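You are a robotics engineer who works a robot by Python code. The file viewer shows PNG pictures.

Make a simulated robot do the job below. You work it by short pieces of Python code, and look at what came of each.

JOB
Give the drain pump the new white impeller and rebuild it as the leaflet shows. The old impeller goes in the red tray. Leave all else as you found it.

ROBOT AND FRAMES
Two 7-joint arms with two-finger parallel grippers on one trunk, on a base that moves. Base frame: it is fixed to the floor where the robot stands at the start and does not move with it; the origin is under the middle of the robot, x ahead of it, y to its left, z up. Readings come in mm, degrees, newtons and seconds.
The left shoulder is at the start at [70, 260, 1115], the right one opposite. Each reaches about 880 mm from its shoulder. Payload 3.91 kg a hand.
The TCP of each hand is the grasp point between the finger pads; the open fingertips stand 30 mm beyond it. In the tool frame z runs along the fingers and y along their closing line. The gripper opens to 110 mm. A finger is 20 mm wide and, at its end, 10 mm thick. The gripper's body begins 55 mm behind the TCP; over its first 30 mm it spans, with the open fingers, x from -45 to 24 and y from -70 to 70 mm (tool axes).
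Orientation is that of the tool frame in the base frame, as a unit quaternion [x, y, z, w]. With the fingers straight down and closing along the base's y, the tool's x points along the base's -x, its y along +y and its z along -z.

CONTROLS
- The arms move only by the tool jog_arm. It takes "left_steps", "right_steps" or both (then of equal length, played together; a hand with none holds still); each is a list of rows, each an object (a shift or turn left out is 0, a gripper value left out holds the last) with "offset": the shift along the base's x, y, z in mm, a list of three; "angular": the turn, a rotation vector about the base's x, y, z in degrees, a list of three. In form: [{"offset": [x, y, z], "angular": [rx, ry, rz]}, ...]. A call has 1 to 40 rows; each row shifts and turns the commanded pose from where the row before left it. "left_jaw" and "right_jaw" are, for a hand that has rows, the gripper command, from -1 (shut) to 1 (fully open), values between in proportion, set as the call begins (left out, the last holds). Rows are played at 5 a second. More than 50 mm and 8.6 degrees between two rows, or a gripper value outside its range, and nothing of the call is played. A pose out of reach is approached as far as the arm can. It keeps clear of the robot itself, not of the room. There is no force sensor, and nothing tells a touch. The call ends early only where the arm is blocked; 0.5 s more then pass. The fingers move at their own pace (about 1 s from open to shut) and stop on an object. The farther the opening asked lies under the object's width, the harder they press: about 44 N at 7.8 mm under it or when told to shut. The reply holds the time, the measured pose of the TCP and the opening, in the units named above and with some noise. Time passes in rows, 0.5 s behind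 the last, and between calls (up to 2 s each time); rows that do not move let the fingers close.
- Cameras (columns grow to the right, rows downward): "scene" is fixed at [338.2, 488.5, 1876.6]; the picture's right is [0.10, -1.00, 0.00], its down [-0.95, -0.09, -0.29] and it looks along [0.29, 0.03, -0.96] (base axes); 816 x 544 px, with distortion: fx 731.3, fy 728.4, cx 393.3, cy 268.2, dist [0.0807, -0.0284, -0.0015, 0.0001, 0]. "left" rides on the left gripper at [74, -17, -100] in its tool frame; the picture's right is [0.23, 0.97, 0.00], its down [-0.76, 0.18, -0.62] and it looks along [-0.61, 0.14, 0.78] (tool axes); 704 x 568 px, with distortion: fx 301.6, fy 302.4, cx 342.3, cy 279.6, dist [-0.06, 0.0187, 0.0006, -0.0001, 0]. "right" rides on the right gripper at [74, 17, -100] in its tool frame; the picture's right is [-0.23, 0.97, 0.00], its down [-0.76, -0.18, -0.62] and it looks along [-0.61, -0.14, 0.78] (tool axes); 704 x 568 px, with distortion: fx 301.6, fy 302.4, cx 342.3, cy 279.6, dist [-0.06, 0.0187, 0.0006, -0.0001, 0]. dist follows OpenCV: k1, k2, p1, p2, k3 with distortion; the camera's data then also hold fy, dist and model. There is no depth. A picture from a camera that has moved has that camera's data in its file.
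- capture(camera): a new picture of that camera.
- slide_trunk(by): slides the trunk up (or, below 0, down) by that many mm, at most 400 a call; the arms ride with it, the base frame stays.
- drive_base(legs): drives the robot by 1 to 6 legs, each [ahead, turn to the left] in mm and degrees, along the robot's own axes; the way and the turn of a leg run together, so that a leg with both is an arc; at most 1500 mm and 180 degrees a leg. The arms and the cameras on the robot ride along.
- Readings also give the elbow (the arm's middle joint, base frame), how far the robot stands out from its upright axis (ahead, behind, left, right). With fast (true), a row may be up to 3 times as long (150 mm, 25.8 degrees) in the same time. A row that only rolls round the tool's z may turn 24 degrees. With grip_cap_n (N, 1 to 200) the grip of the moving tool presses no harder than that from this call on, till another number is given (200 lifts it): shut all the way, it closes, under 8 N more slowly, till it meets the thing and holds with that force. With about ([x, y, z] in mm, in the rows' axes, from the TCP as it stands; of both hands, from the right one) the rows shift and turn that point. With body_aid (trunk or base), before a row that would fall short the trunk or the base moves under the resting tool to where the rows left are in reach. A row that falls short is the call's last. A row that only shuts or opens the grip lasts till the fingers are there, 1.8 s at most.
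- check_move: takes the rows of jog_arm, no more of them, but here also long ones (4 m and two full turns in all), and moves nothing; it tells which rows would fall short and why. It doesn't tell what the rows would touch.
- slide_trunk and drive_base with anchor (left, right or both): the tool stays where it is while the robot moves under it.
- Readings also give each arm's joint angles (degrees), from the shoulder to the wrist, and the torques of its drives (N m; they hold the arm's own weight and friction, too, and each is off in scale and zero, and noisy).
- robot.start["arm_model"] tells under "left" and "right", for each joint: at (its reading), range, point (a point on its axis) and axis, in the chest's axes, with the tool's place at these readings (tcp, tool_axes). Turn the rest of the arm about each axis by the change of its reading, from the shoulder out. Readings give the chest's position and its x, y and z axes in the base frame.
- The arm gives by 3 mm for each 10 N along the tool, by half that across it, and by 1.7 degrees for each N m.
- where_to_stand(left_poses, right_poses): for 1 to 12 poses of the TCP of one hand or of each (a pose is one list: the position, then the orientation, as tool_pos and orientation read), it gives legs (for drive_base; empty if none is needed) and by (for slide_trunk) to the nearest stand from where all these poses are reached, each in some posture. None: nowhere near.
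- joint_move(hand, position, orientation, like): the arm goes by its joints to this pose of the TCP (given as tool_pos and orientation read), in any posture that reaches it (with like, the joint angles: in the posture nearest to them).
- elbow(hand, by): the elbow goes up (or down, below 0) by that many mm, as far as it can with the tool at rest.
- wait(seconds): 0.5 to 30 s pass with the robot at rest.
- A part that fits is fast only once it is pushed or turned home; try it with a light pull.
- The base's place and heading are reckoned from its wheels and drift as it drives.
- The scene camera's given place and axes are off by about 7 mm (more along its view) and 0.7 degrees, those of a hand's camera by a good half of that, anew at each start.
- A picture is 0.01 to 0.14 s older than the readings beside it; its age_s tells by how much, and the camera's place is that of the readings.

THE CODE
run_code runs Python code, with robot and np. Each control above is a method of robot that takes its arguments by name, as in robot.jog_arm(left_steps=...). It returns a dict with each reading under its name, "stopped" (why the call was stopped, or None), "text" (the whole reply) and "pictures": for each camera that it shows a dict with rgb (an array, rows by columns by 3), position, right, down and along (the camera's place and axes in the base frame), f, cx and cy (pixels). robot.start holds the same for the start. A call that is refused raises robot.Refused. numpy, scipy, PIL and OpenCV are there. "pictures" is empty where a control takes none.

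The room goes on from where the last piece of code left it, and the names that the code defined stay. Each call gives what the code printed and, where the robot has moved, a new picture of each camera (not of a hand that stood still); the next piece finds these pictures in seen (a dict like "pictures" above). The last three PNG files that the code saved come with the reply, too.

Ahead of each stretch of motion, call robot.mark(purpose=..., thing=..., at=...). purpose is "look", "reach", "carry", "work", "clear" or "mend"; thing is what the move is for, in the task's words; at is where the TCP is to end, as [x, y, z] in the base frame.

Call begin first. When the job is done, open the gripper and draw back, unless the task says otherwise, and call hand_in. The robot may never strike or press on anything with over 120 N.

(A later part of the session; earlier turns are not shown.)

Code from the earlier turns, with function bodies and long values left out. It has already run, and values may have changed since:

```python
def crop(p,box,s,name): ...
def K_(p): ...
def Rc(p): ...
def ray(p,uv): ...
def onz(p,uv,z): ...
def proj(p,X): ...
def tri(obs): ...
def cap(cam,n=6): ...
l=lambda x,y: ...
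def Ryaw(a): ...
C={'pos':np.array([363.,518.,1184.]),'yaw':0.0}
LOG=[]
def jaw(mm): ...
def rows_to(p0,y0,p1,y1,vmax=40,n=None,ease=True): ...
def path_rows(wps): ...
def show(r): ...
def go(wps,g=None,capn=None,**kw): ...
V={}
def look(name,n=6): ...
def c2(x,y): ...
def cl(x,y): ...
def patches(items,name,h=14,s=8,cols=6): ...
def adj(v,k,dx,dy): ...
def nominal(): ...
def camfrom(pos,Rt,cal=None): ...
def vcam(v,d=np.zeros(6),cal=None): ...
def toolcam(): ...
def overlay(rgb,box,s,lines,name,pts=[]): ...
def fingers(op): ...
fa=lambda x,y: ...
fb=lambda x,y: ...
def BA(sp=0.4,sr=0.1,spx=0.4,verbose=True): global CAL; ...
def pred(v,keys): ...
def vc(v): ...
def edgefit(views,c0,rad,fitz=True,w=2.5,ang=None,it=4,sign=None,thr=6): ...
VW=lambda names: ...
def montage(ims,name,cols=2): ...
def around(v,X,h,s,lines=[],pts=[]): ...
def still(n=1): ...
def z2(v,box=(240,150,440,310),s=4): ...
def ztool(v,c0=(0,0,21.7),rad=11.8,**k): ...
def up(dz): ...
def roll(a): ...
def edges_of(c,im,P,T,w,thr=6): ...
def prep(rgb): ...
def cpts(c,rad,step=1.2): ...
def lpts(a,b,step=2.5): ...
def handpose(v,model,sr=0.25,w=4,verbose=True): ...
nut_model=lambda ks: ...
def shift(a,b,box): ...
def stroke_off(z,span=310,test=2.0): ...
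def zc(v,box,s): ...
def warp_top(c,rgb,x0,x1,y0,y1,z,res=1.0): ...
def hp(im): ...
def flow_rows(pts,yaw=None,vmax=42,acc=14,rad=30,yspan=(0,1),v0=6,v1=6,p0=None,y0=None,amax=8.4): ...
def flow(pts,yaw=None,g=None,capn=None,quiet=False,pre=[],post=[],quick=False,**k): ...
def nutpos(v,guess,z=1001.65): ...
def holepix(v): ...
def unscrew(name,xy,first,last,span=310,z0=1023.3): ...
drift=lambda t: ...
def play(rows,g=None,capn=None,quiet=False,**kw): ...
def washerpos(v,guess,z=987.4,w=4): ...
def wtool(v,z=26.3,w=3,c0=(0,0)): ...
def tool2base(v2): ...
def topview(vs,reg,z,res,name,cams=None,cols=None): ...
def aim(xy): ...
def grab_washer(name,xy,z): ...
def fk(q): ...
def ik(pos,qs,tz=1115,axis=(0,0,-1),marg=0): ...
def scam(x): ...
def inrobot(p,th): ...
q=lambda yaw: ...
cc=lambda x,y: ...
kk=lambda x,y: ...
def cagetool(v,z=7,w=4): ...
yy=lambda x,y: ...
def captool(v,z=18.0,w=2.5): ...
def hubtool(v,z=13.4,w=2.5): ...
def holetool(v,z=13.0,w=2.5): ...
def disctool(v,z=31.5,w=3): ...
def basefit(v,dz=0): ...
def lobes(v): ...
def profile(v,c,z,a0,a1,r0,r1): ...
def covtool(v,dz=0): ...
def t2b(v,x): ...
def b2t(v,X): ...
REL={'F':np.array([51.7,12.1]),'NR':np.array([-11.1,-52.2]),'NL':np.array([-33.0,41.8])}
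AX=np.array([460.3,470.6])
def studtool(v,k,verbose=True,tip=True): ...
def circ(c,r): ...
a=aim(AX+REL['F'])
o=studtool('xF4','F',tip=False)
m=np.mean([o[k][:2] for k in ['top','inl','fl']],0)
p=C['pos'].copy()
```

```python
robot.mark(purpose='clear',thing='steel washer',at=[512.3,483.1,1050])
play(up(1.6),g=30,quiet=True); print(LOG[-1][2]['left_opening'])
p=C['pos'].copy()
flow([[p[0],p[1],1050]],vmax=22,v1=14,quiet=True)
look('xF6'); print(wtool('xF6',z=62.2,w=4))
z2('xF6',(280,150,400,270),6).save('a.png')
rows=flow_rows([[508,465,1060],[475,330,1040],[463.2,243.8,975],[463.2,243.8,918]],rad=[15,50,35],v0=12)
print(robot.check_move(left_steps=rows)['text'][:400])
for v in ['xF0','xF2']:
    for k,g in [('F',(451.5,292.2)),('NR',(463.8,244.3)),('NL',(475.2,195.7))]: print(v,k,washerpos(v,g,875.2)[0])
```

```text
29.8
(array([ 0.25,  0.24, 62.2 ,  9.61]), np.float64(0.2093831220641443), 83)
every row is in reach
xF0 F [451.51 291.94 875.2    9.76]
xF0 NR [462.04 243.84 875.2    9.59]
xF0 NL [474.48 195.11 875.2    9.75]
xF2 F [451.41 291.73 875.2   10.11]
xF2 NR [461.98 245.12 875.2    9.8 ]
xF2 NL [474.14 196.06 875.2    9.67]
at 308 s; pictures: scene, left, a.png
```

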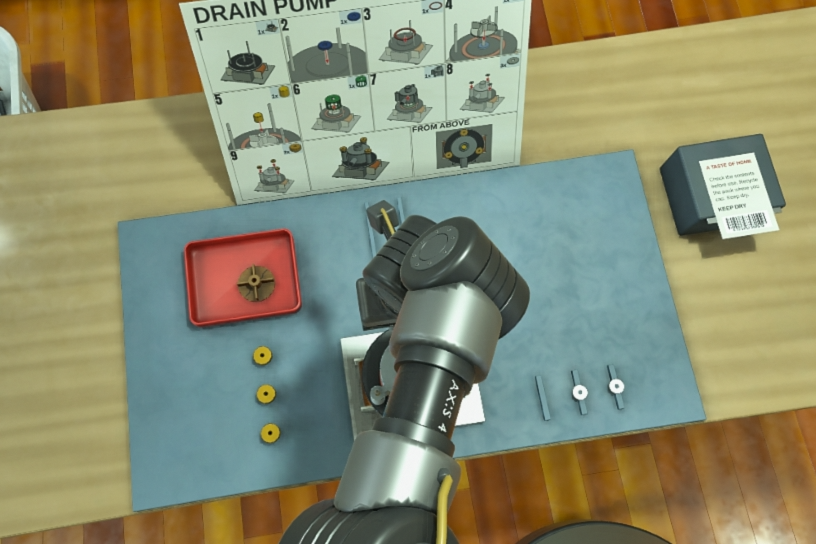

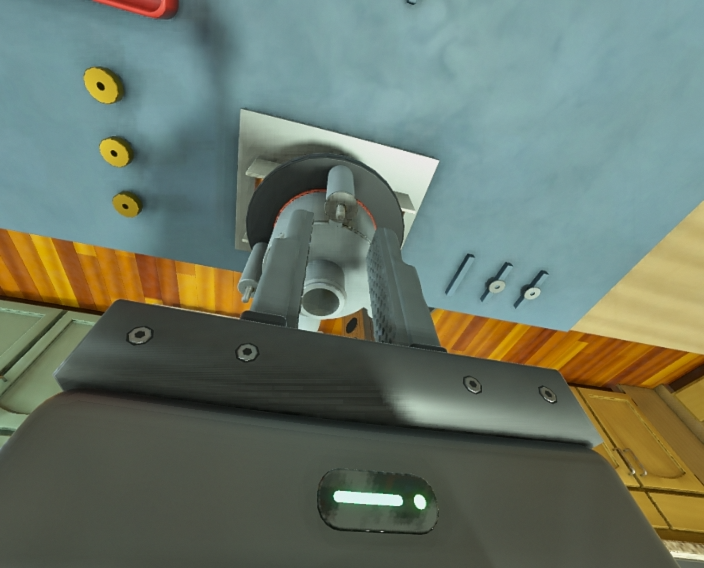

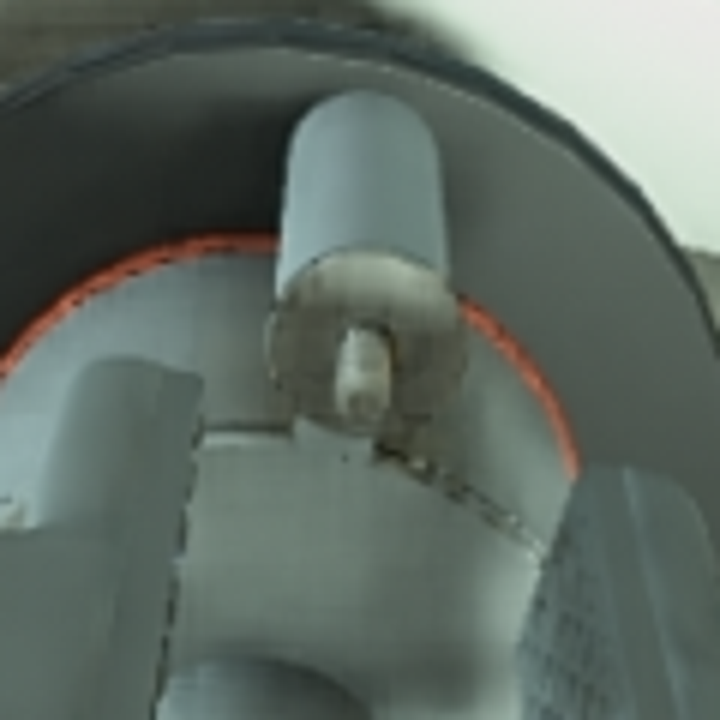

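```python
robot.mark(purpose='reach',thing='steel washer',at=[462.6,244.3,901.8])
a=aim([462.6,244.1])
flow([[508,465,1060],[475,330,1040],[*a,975],[*a,916]],yaw=-160,rad=[15,50,35],v0=12)
look('xNR0'); e=wtool('xNR0',z=40.8,w=5); print(e)
assert e[1]<0.4 and np.abs(e[0][:2]).max()<3
xy=C['pos'][:2]+tool2base(e[0][:2]*[0.8,1])[:2]
grab_washer('xNR',xy,901.9)
print(edgefit([(toolcam(),V['xNR2']['rgb'])],[0,0,26.3],3.1,fitz=False,w=2))
montage([z2('xNR2',(280,170,400,290),6),z2('xF2',(280,170,400,290),6)],'a.png')
```

```text
t 310.2 cmd [462.5 244.4 916. ] -160.0 err [-0.7  0.3  1. ] [0.39 0.42 0.28] open 29.8 stopped None
   j [-42.6, 137.1, 33.2, 132.8, -54.0, 11.8, 19.6] tq [20.93, 7.17, 4.18, -1.82, 0.05, -0.24, -0.06] chest [-0.2, 0.9, 1116.3]
(array([-0.39,  0.83, 40.8 ,  9.73]), np.float64(0.3407803421905956), 94)
t 310.9 cmd [462.4 243.8 901.9] -160.0 err [ 1.3  1.1 -0. ] [0.39 0.42 0.15] open 29.8 stopped None
   j [-44.9, 137.3, 32.8, 132.6, -53.1, 9.5, 19.6] tq [20.67, 7.25, 4.41, -1.35, -0.05, -0.23, -0.08] chest [-0.1, 1.1, 1116.3]
(array([-0.04, -0.55, 26.3 ,  9.98]), np.float64(0.11525927375671927), 94)
t 312.9 cmd [462.1 244.6 901.9] -160.0 err [ 0.6 -1.8  1. ] [0.39 0.42 0.15] open 18.1 stopped None
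   j [-45.0, 137.2, 32.8, 132.7, -53.1, 9.4, 19.5] tq [20.36, 7.76, 4.3, -1.38, 0.03, -0.23, -0.03] chest [-0.3, 1.0, 1116.3]
(array([-0.11,  0.79, 26.3 , 10.02]), np.float64(0.21078545286066108), 77)
(array([-0.7 ,  0.52, 26.3 ,  2.9 ]), np.float64(0.08773521174890715), 94)
at 313 s; pictures: scene, left, a.png
```

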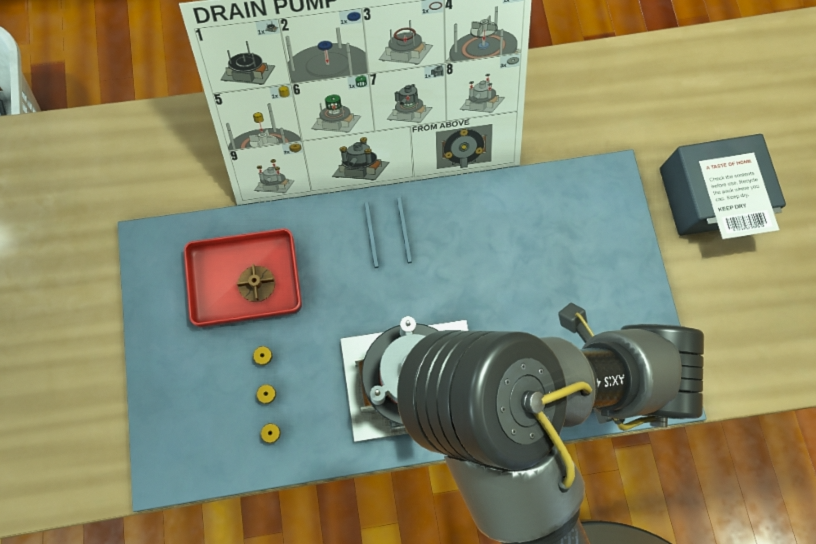

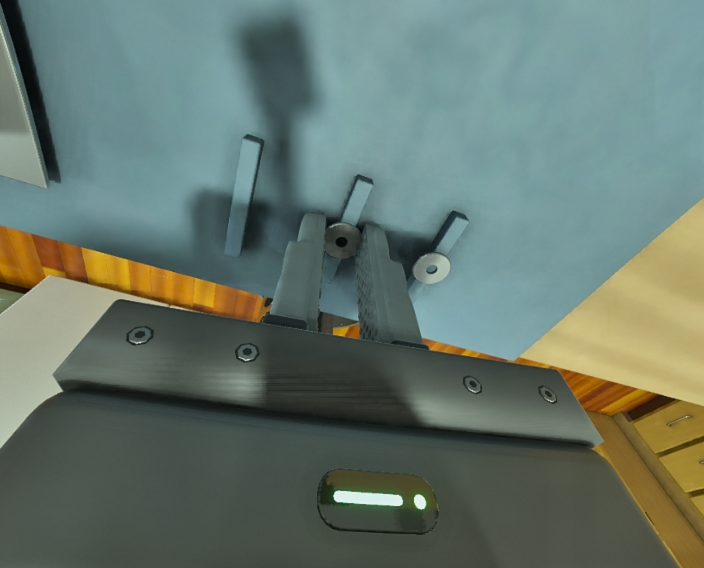

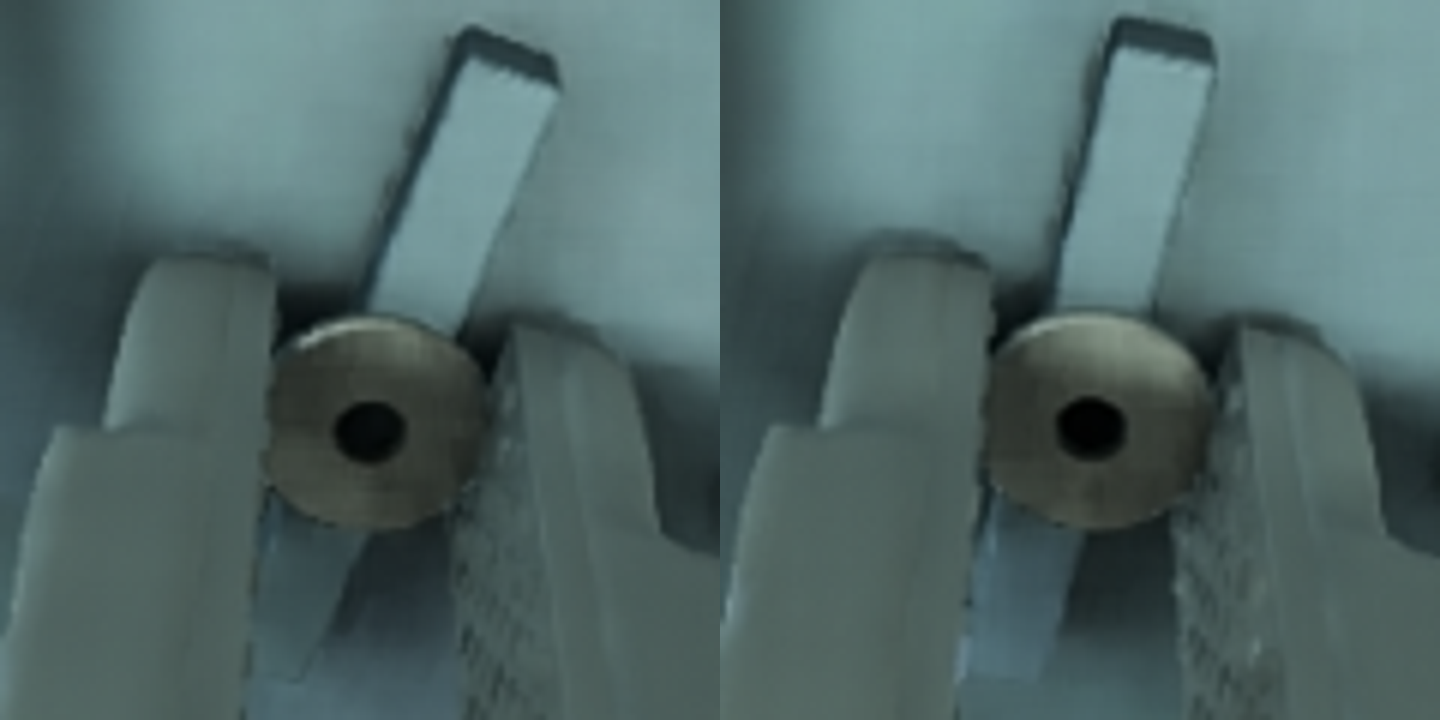

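```python
robot.mark(purpose='carry',thing='steel washer',at=[*(AX+REL['NR']),1016.5])
a=np.array([449.9,418.3])-Ryaw(-101.4).apply([-0.5,0.5,0])[:2]; p=C['pos'].copy()
path=[[p[0],p[1],950],[455,345,1058],[a[0],a[1]-8,1066],[*a,1052]]
rows=flow_rows(path,yaw=-101.4,rad=[35,50,10],v0=4,v1=4,yspan=(0.15,0.95)); t=robot.check_move(left_steps=rows)['text']; print(t[:300]); assert 'every row' in t
play(rows)
look('xNR3'); print(wtool('xNR3')); o=studtool('xNR3','NR')
overlay(V['xNR3']['rgb'],(290,160,400,280),8,[circ(o['boss'],8.8),circ(o['tip'],1.6)],'a.png')
```

```text
every row is in reach
t 315.2 cmd [ 449.5  418.9 1052. ] -101.4 err [-0.1  0.3  0.9] [-0.22  0.27  0.12] open 17.9 stopped None
   j [-0.3, 130.4, 1.7, 120.3, -67.8, 34.9, 39.7] tq [10.17, 17.38, 4.88, -3.16, -0.06, -0.3, 0.0] chest [0.7, 0.3, 1116.5]
(array([-0.14,  0.37, 26.3 , 10.15]), np.float64(0.29016423603550234), 76)
   top [-1.09  0.82 65.46  0.18 76.  ]
   inl [-1.23  0.79 65.26  0.09 91.  ]
   fl [-0.45  1.69 65.92  0.12 56.  ]
   boss [-0.77  1.09 65.8   0.3  76.  ]
   tip [-1.16  0.9  52.8   0.11 76.  ]
at 315 s; pictures: scene, left, a.png
```

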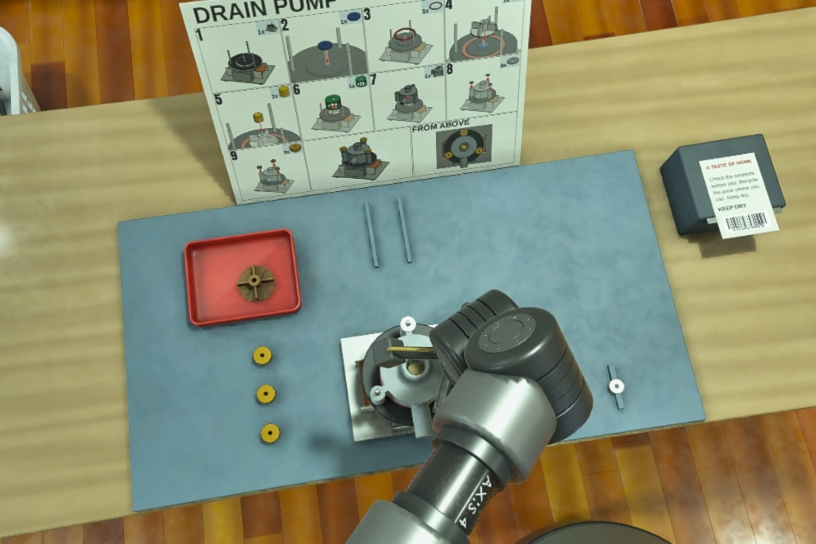

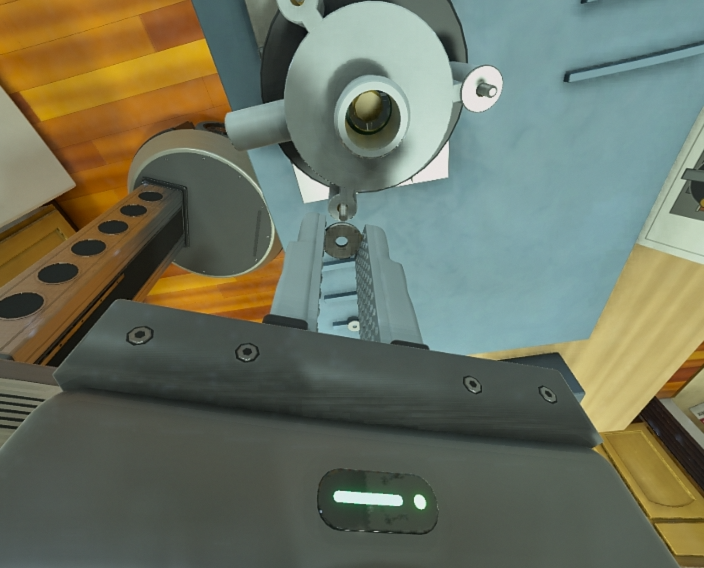

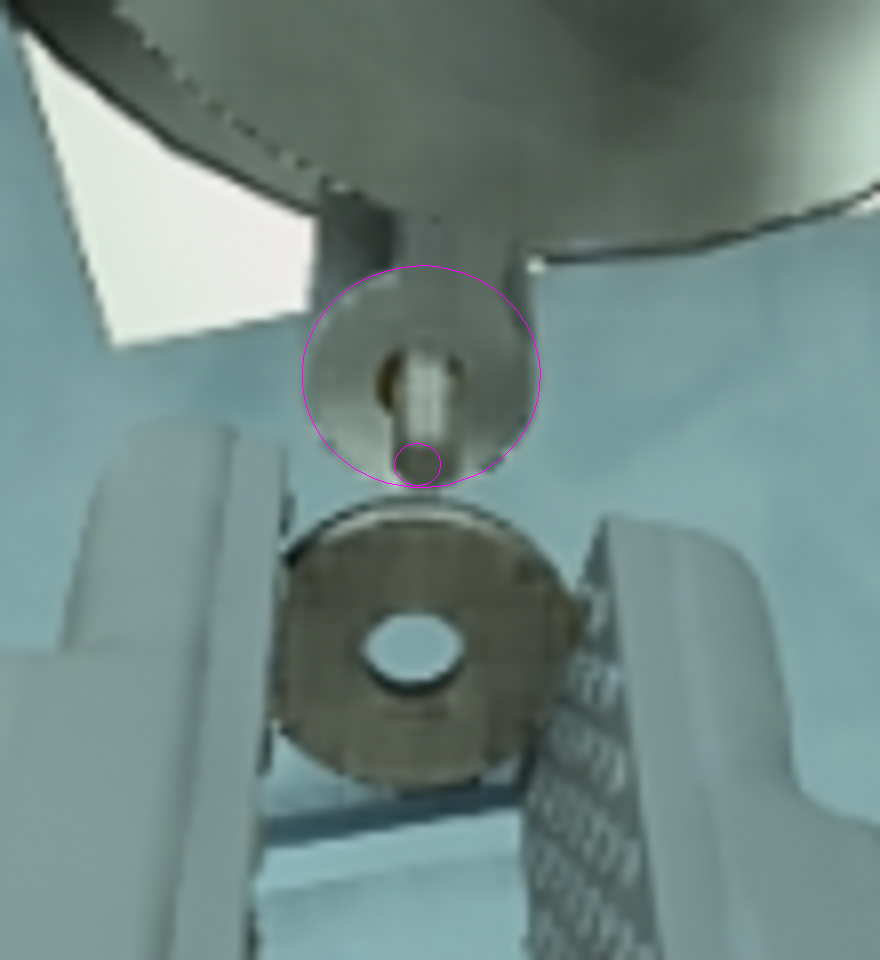

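```python
p=C['pos']+tool2base([-0.3,0.7])
flow([[p[0],p[1],1046],[p[0],p[1],1030.5]],vmax=10,v0=4,v1=3,rad=3)
look('xNR4'); o=studtool('xNR4','NR',tip=False)
m=(o['top'][:2]+o['inl'][:2])/2+[0.15,0.55]; d=m-[-0.6,0.5]; print(m,d)
overlay(V['xNR4']['rgb'],(290,170,400,290),8,[circ(o['boss'],8.8)],'a.png')
if np.linalg.norm(d)<1.5:
    p=C['pos']+(tool2base(d*0.7) if np.linalg.norm(d)>0.5 else 0)
    flow([[p[0],p[1],1029],[p[0],p[1],1016.5]],vmax=4.5,v0=2,v1=2.5,rad=1)
    look('xNR5'); print(wtool('xNR5'))
    montage([z2('xNR5',(280,170,400,290),6),z2('xNR4',(280,170,400,290),6)],'a.png')
```

```text
t 316.2 cmd [ 450.1  418.5 1030.5] -101.4 err [0.  0.8 0.5] [-0.06  0.25  0.12] open 17.9 stopped None
   j [-2.0, 128.5, 1.5, 121.8, -66.6, 31.7, 41.1] tq [10.53, 16.3, 5.06, -2.89, 0.05, -0.3, 0.0] chest [0.7, 0.6, 1116.5]
   top [-1.37 -0.47 44.61  0.2  75.  ]
   inl [-1.45 -0.59 44.41  0.1  94.  ]
   fl [-0.92  0.42 44.85  0.2  49.  ]
   boss [-0.91 -0.07 44.3   0.42 60.  ]
[-1.26  0.02] [-0.66 -0.48]
t 317.4 cmd [ 449.7  418.1 1016.5] -101.4 err [ 1.1 -0.2  0.1] [-0.13  0.34  0.12] open 17.9 stopped None
   j [-3.1, 127.2, 1.2, 122.8, -65.8, 29.4, 42.1] tq [11.28, 17.15, 5.03, -2.6, 0.01, -0.25, -0.04] chest [0.7, 0.7, 1116.5]
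(array([-0.34,  0.5 , 26.3 ,  9.98]), np.float64(0.23043959273525066), 75)
at 317 s; pictures: scene, left, a.png
```

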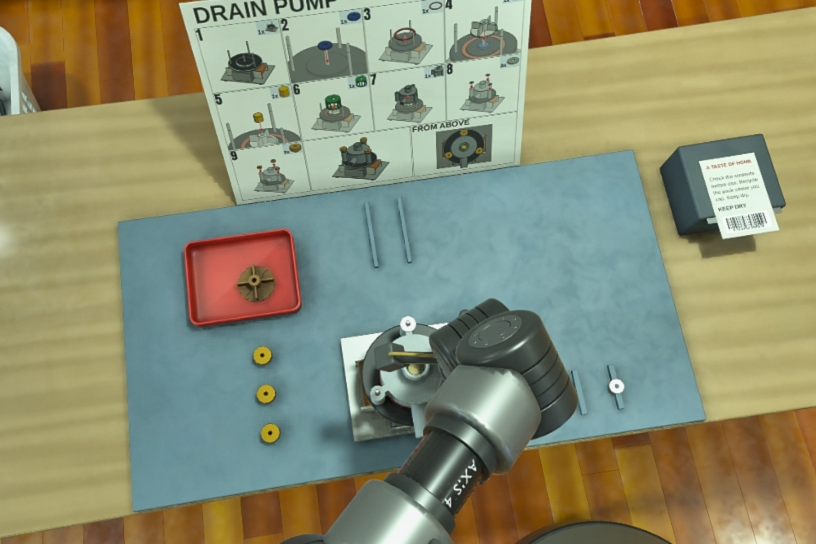

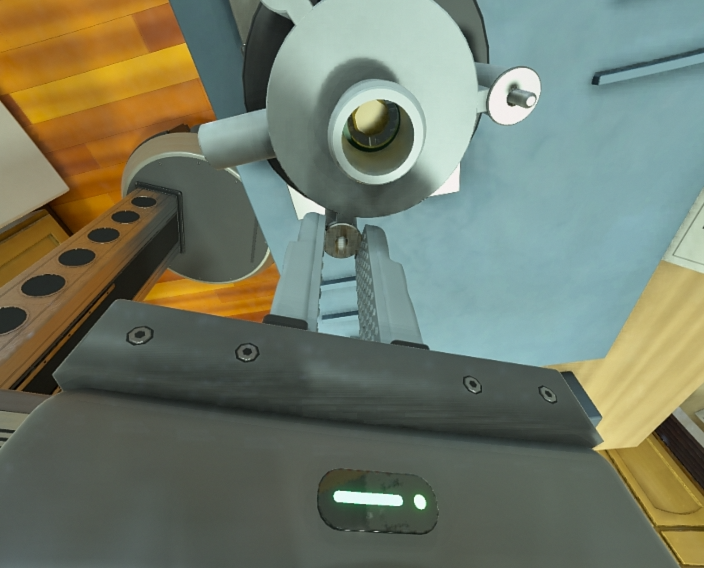

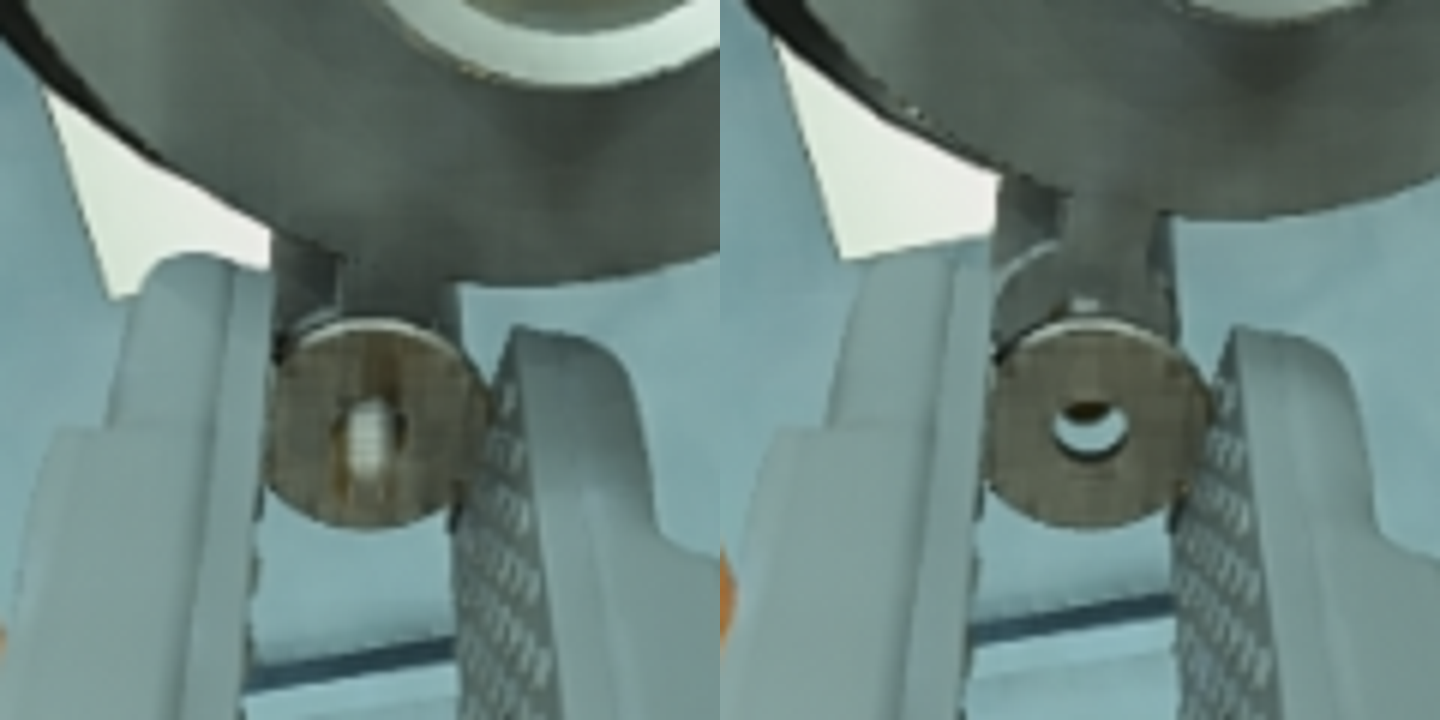

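```python
robot.mark(purpose='clear',thing='steel washer',at=[449.7,418.1,1045])
play(up(-0.8),g=30,quiet=True); print(LOG[-1][2]['left_opening'])
p=C['pos'].copy()
flow([[p[0],p[1],1042]],vmax=22,v1=14,quiet=True)
look('xNR6'); print(wtool('xNR6',z=54.2,w=4))
print(washerpos('xNR0',(474.5,195.6),875.2)[0],washerpos('xNR1',(474.5,195.6),875.2)[0])
a=np.array([474.7,195.9])-Ryaw(-160).apply([0,0.3,0])[:2]
rows=flow_rows([[451,405,1052],[462,300,1010],[*a,955],[*a,916]],yaw=-160,rad=[12,50,30],v0=12,yspan=(0.05,0.85))
t=robot.check_move(left_steps=rows)['text']; print(t[:400]); assert 'every row' in t
robot.mark(purpose='reach',thing='steel washer',at=[*a,901.9])
play(rows)
look('xNL0'); e=wtool('xNL0',z=40.8,w=5); print(e)
montage([z2('xNR6',(280,150,400,270),6),z2('xNL0',(280,170,400,290),6)],'a.png')
```

```text
30.0
(array([ 0.73, -0.23, 54.2 ,  9.88]), np.float64(0.11457586638322205), 87)
[474.32 194.79 875.2    9.56] [473.52 195.72 875.2    9.95]
every row is in reach
t 321.1 cmd [474.6 196.2 916. ] -160.0 err [-1.6  0.4  1.4] [0.21 0.15 0.04] open 30.0 stopped None
   j [-49.9, 141.3, 44.3, 130.0, -57.6, 12.6, 25.2] tq [22.6, 4.97, 4.74, -1.84, 0.05, -0.09, -0.12] chest [0.1, 0.2, 1116.7]
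(array([ 1.09,  1.14, 40.8 ,  9.76]), np.float64(0.22590996193593674), 94)
at 321 s; pictures: scene, left, a.png
```

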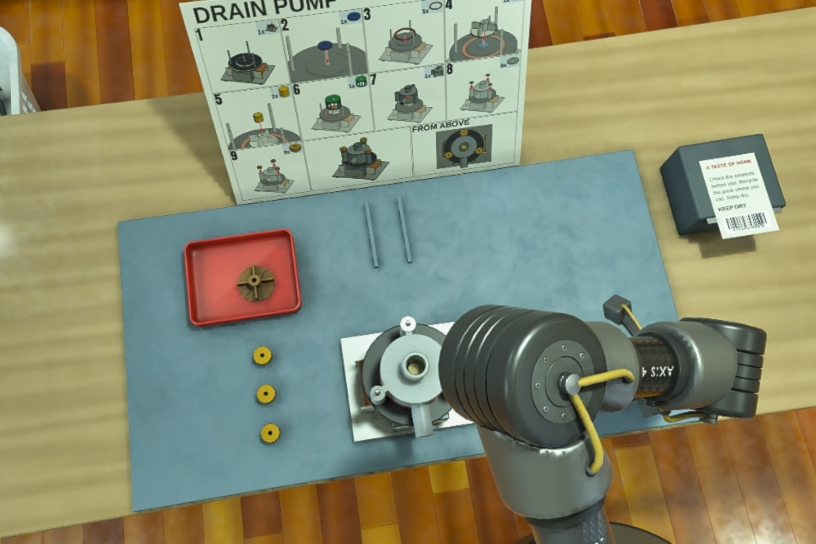

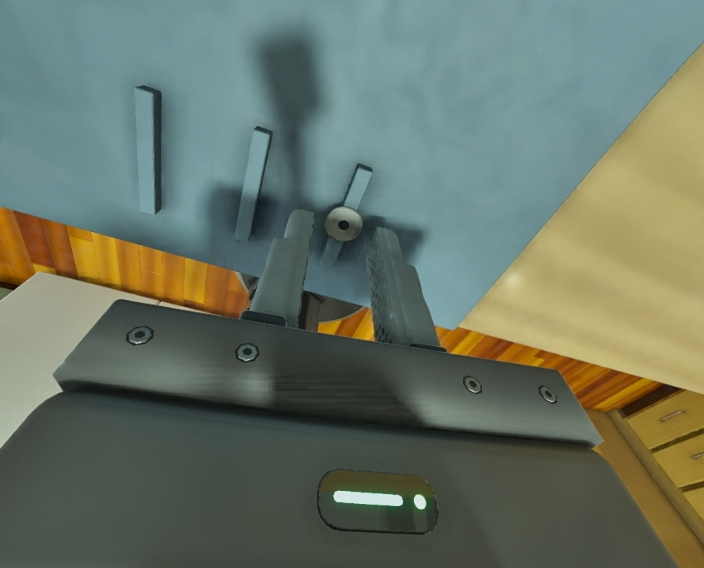

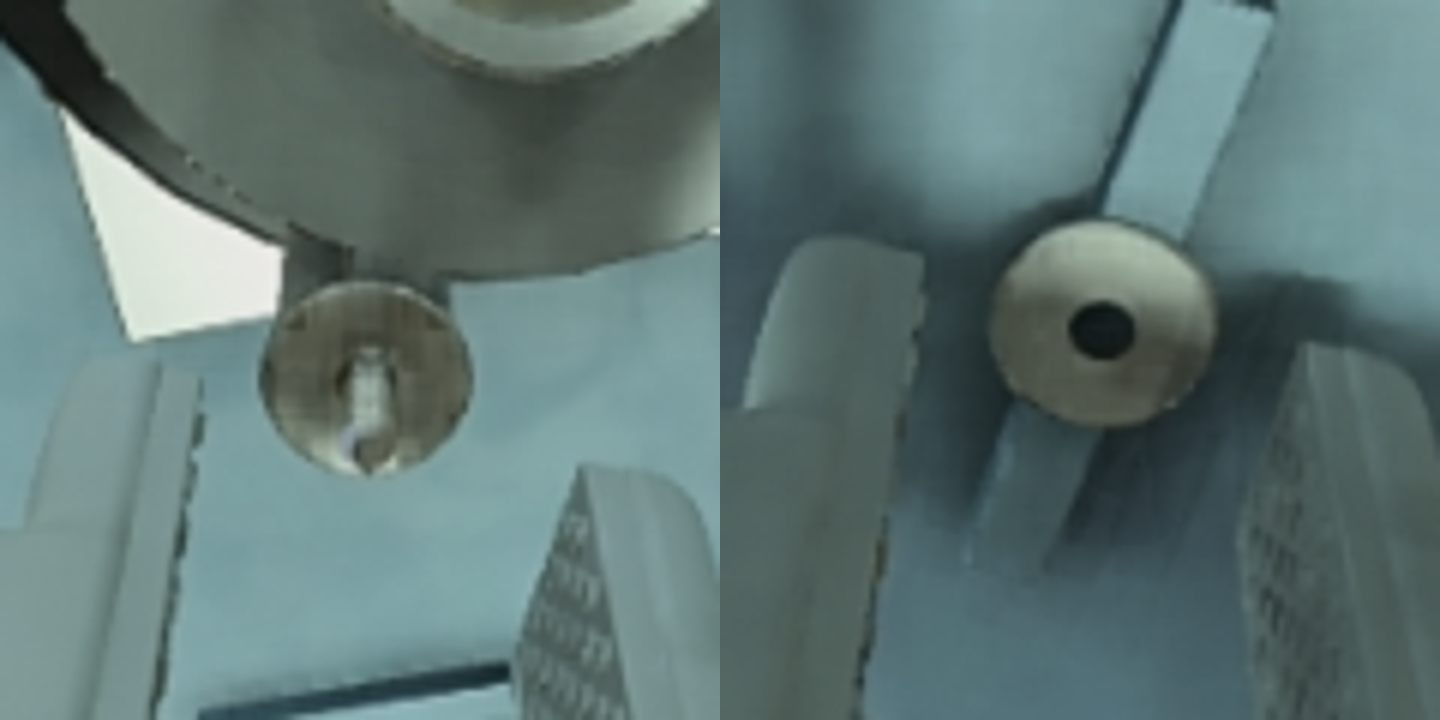

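```python
xy=C['pos'][:2]+tool2base([0.7,0.8])[:2]
flow([[*aim(xy),901.8]],vmax=10,v1=3,quiet=True)
look('xNL1'); e=wtool('xNL1'); print(e)
assert np.abs(e[0][:2]-[0,0.3]).max()<1.6
play(still(1),g=0,capn=15)
look('xNL2'); print(wtool('xNL2')); h=edgefit([(toolcam(),V['xNL2']['rgb'])],[0,0,26.3],3.1,fitz=False,w=2.5); print(h)
assert 16.5<LOG[-1][2]['left_opening']<20.5
robot.mark(purpose='carry',thing='steel washer',at=[*(AX+REL['NL']),1016.5])
a=np.array([427.4,512.3])-Ryaw(-51.6).apply([h[0][0],0.5,0])[:2]; p=C['pos'].copy()
path=[[p[0],p[1],945],[455,340,1062],[a[0]+2,a[1]-10,1068],[*a,1052]]
rows=flow_rows(path,yaw=-51.6,rad=[30,50,10],v0=4,v1=4,yspan=(0.1,0.97)); t=robot.check_move(left_steps=rows)['text']; print(t[:300]); assert 'every row' in t
play(rows)
look('xNL3'); print(wtool('xNL3')); o=studtool('xNL3','NL')
overlay(V['xNL3']['rgb'],(290,160,400,280),8,[circ(o['boss'],8.8),circ(o['tip'],1.6)],'a.png')
```

```text
(array([ 0.35, -0.62, 26.3 ,  9.95]), np.float64(0.10239841263796377), 94)
t 323.6 cmd [475.4 196.  901.8] -160.0 err [ 0.5  0.7 -0.4] [0.09 0.13 0.04] open 18.1 stopped None
   j [-52.0, 141.6, 43.6, 129.5, -56.6, 10.4, 25.0] tq [22.43, 4.42, 4.4, -1.18, 0.08, -0.28, 0.04] chest [0.0, 0.2, 1116.6]
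(array([ 0.06,  0.31, 26.3 ,  9.92]), np.float64(0.40092774181828505), 73)
(array([-0.45,  0.46, 26.3 ,  2.91]), np.float64(0.007544309784316633), 94)
every row is in reach
t 327.1 cmd [ 426.7  512.3 1052. ] -51.6 err [ 0.9  1.1 -0. ] [-0.21  0.1   0.16] open 18.1 stopped None
   j [9.7, 130.8, -17.3, 111.8, -68.6, 35.4, 70.0] tq [7.2, 19.99, 5.15, -3.33, -0.1, -0.18, -0.1] chest [-0.9, 0.3, 1115.8]
(array([ 0.21,  0.32, 26.3 , 10.  ]), np.float64(0.28204644188012457), 76)
   top [-1.43 -0.34 67.47  0.19 60.  ]
   inl [-1.58  0.19 68.01  0.08 55.  ]
   fl [-2.35  1.25 66.59  0.3  55.  ]
   boss [-0.61 -0.07 65.8   0.43 82.  ]
   tip [-0.88  0.72 52.8   0.1  82.  ]
at 327 s; pictures: scene, left, a.png
```

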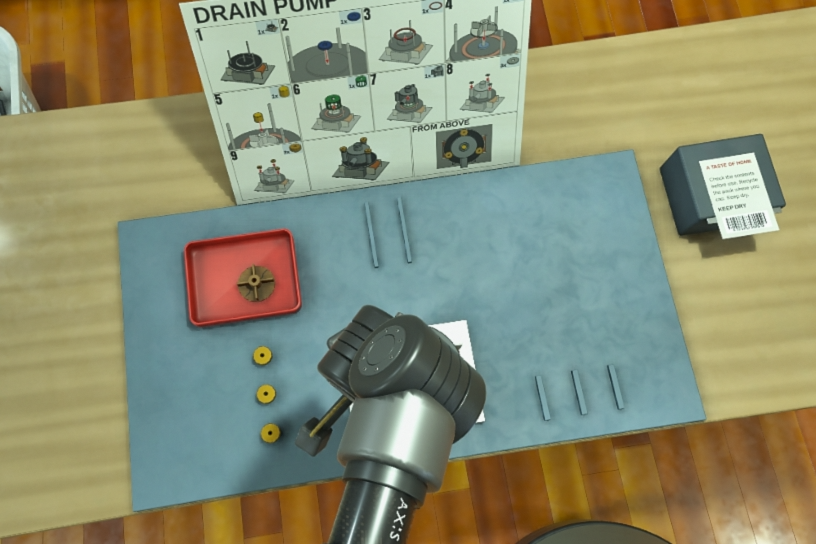

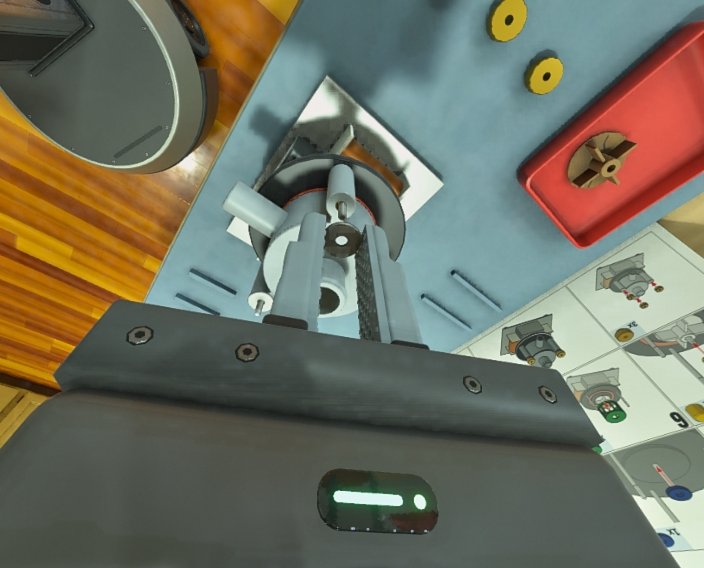

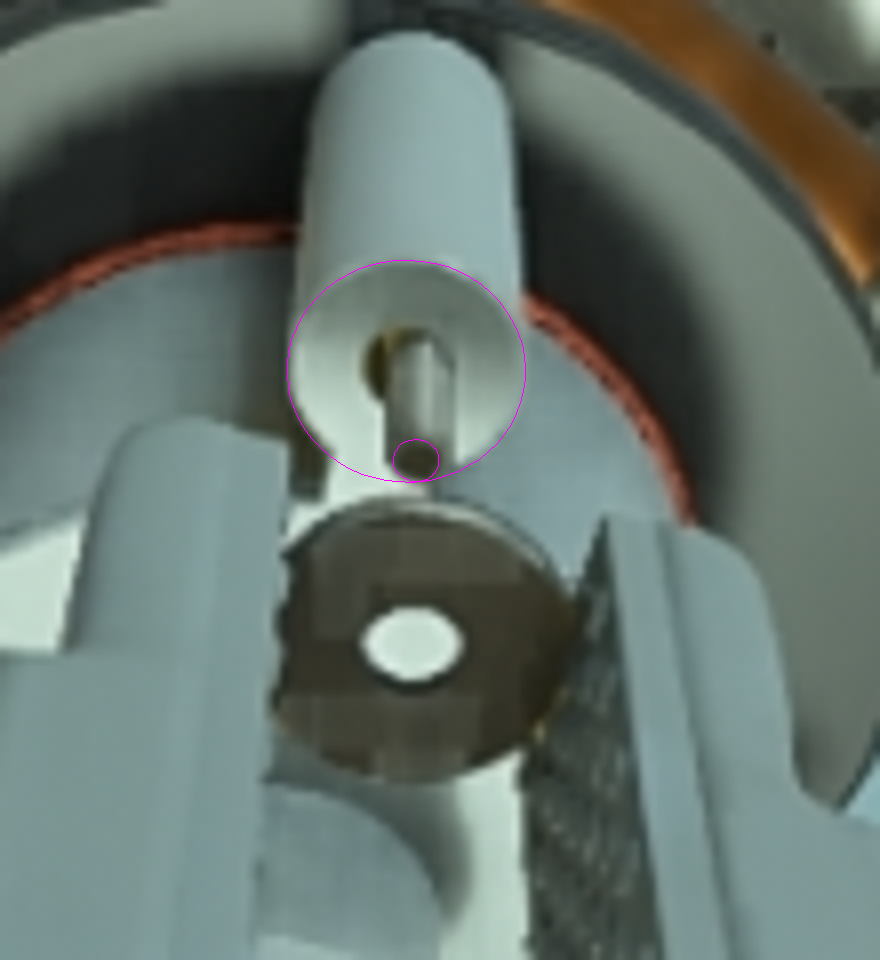

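```python
p=C['pos']+tool2base([-0.2,0.3])
flow([[p[0],p[1],1030.5]],vmax=10,v0=4,v1=3)
look('xNL4'); o=studtool('xNL4','NL',tip=False)
montage([z2('xNL4',(290,170,400,290),8),z2('xF4',(290,170,400,290),8)],'a.png')
```

```text
t 328.1 cmd [ 427.1  512.3 1030.5] -51.6 err [1.4 0.6 0.8] [-0.26 -0.   -0.1 ] open 18.1 stopped None
   j [9.5, 128.5, -18.2, 113.3, -67.7, 32.2, 71.4] tq [7.38, 19.25, 5.36, -2.71, 0.01, -0.25, 0.02] chest [-0.8, -0.0, 1115.8]
   top [-0.64 -0.75 46.13  0.2  51.  ]
   inl [-1.25 -0.19 46.96  0.01 42.  ]
   fl [ 0.29  0.27 44.67  0.18 45.  ]
   boss [-0.15 -0.7  44.3   0.25 64.  ]
at 328 s; pictures: scene, left, a.png
```

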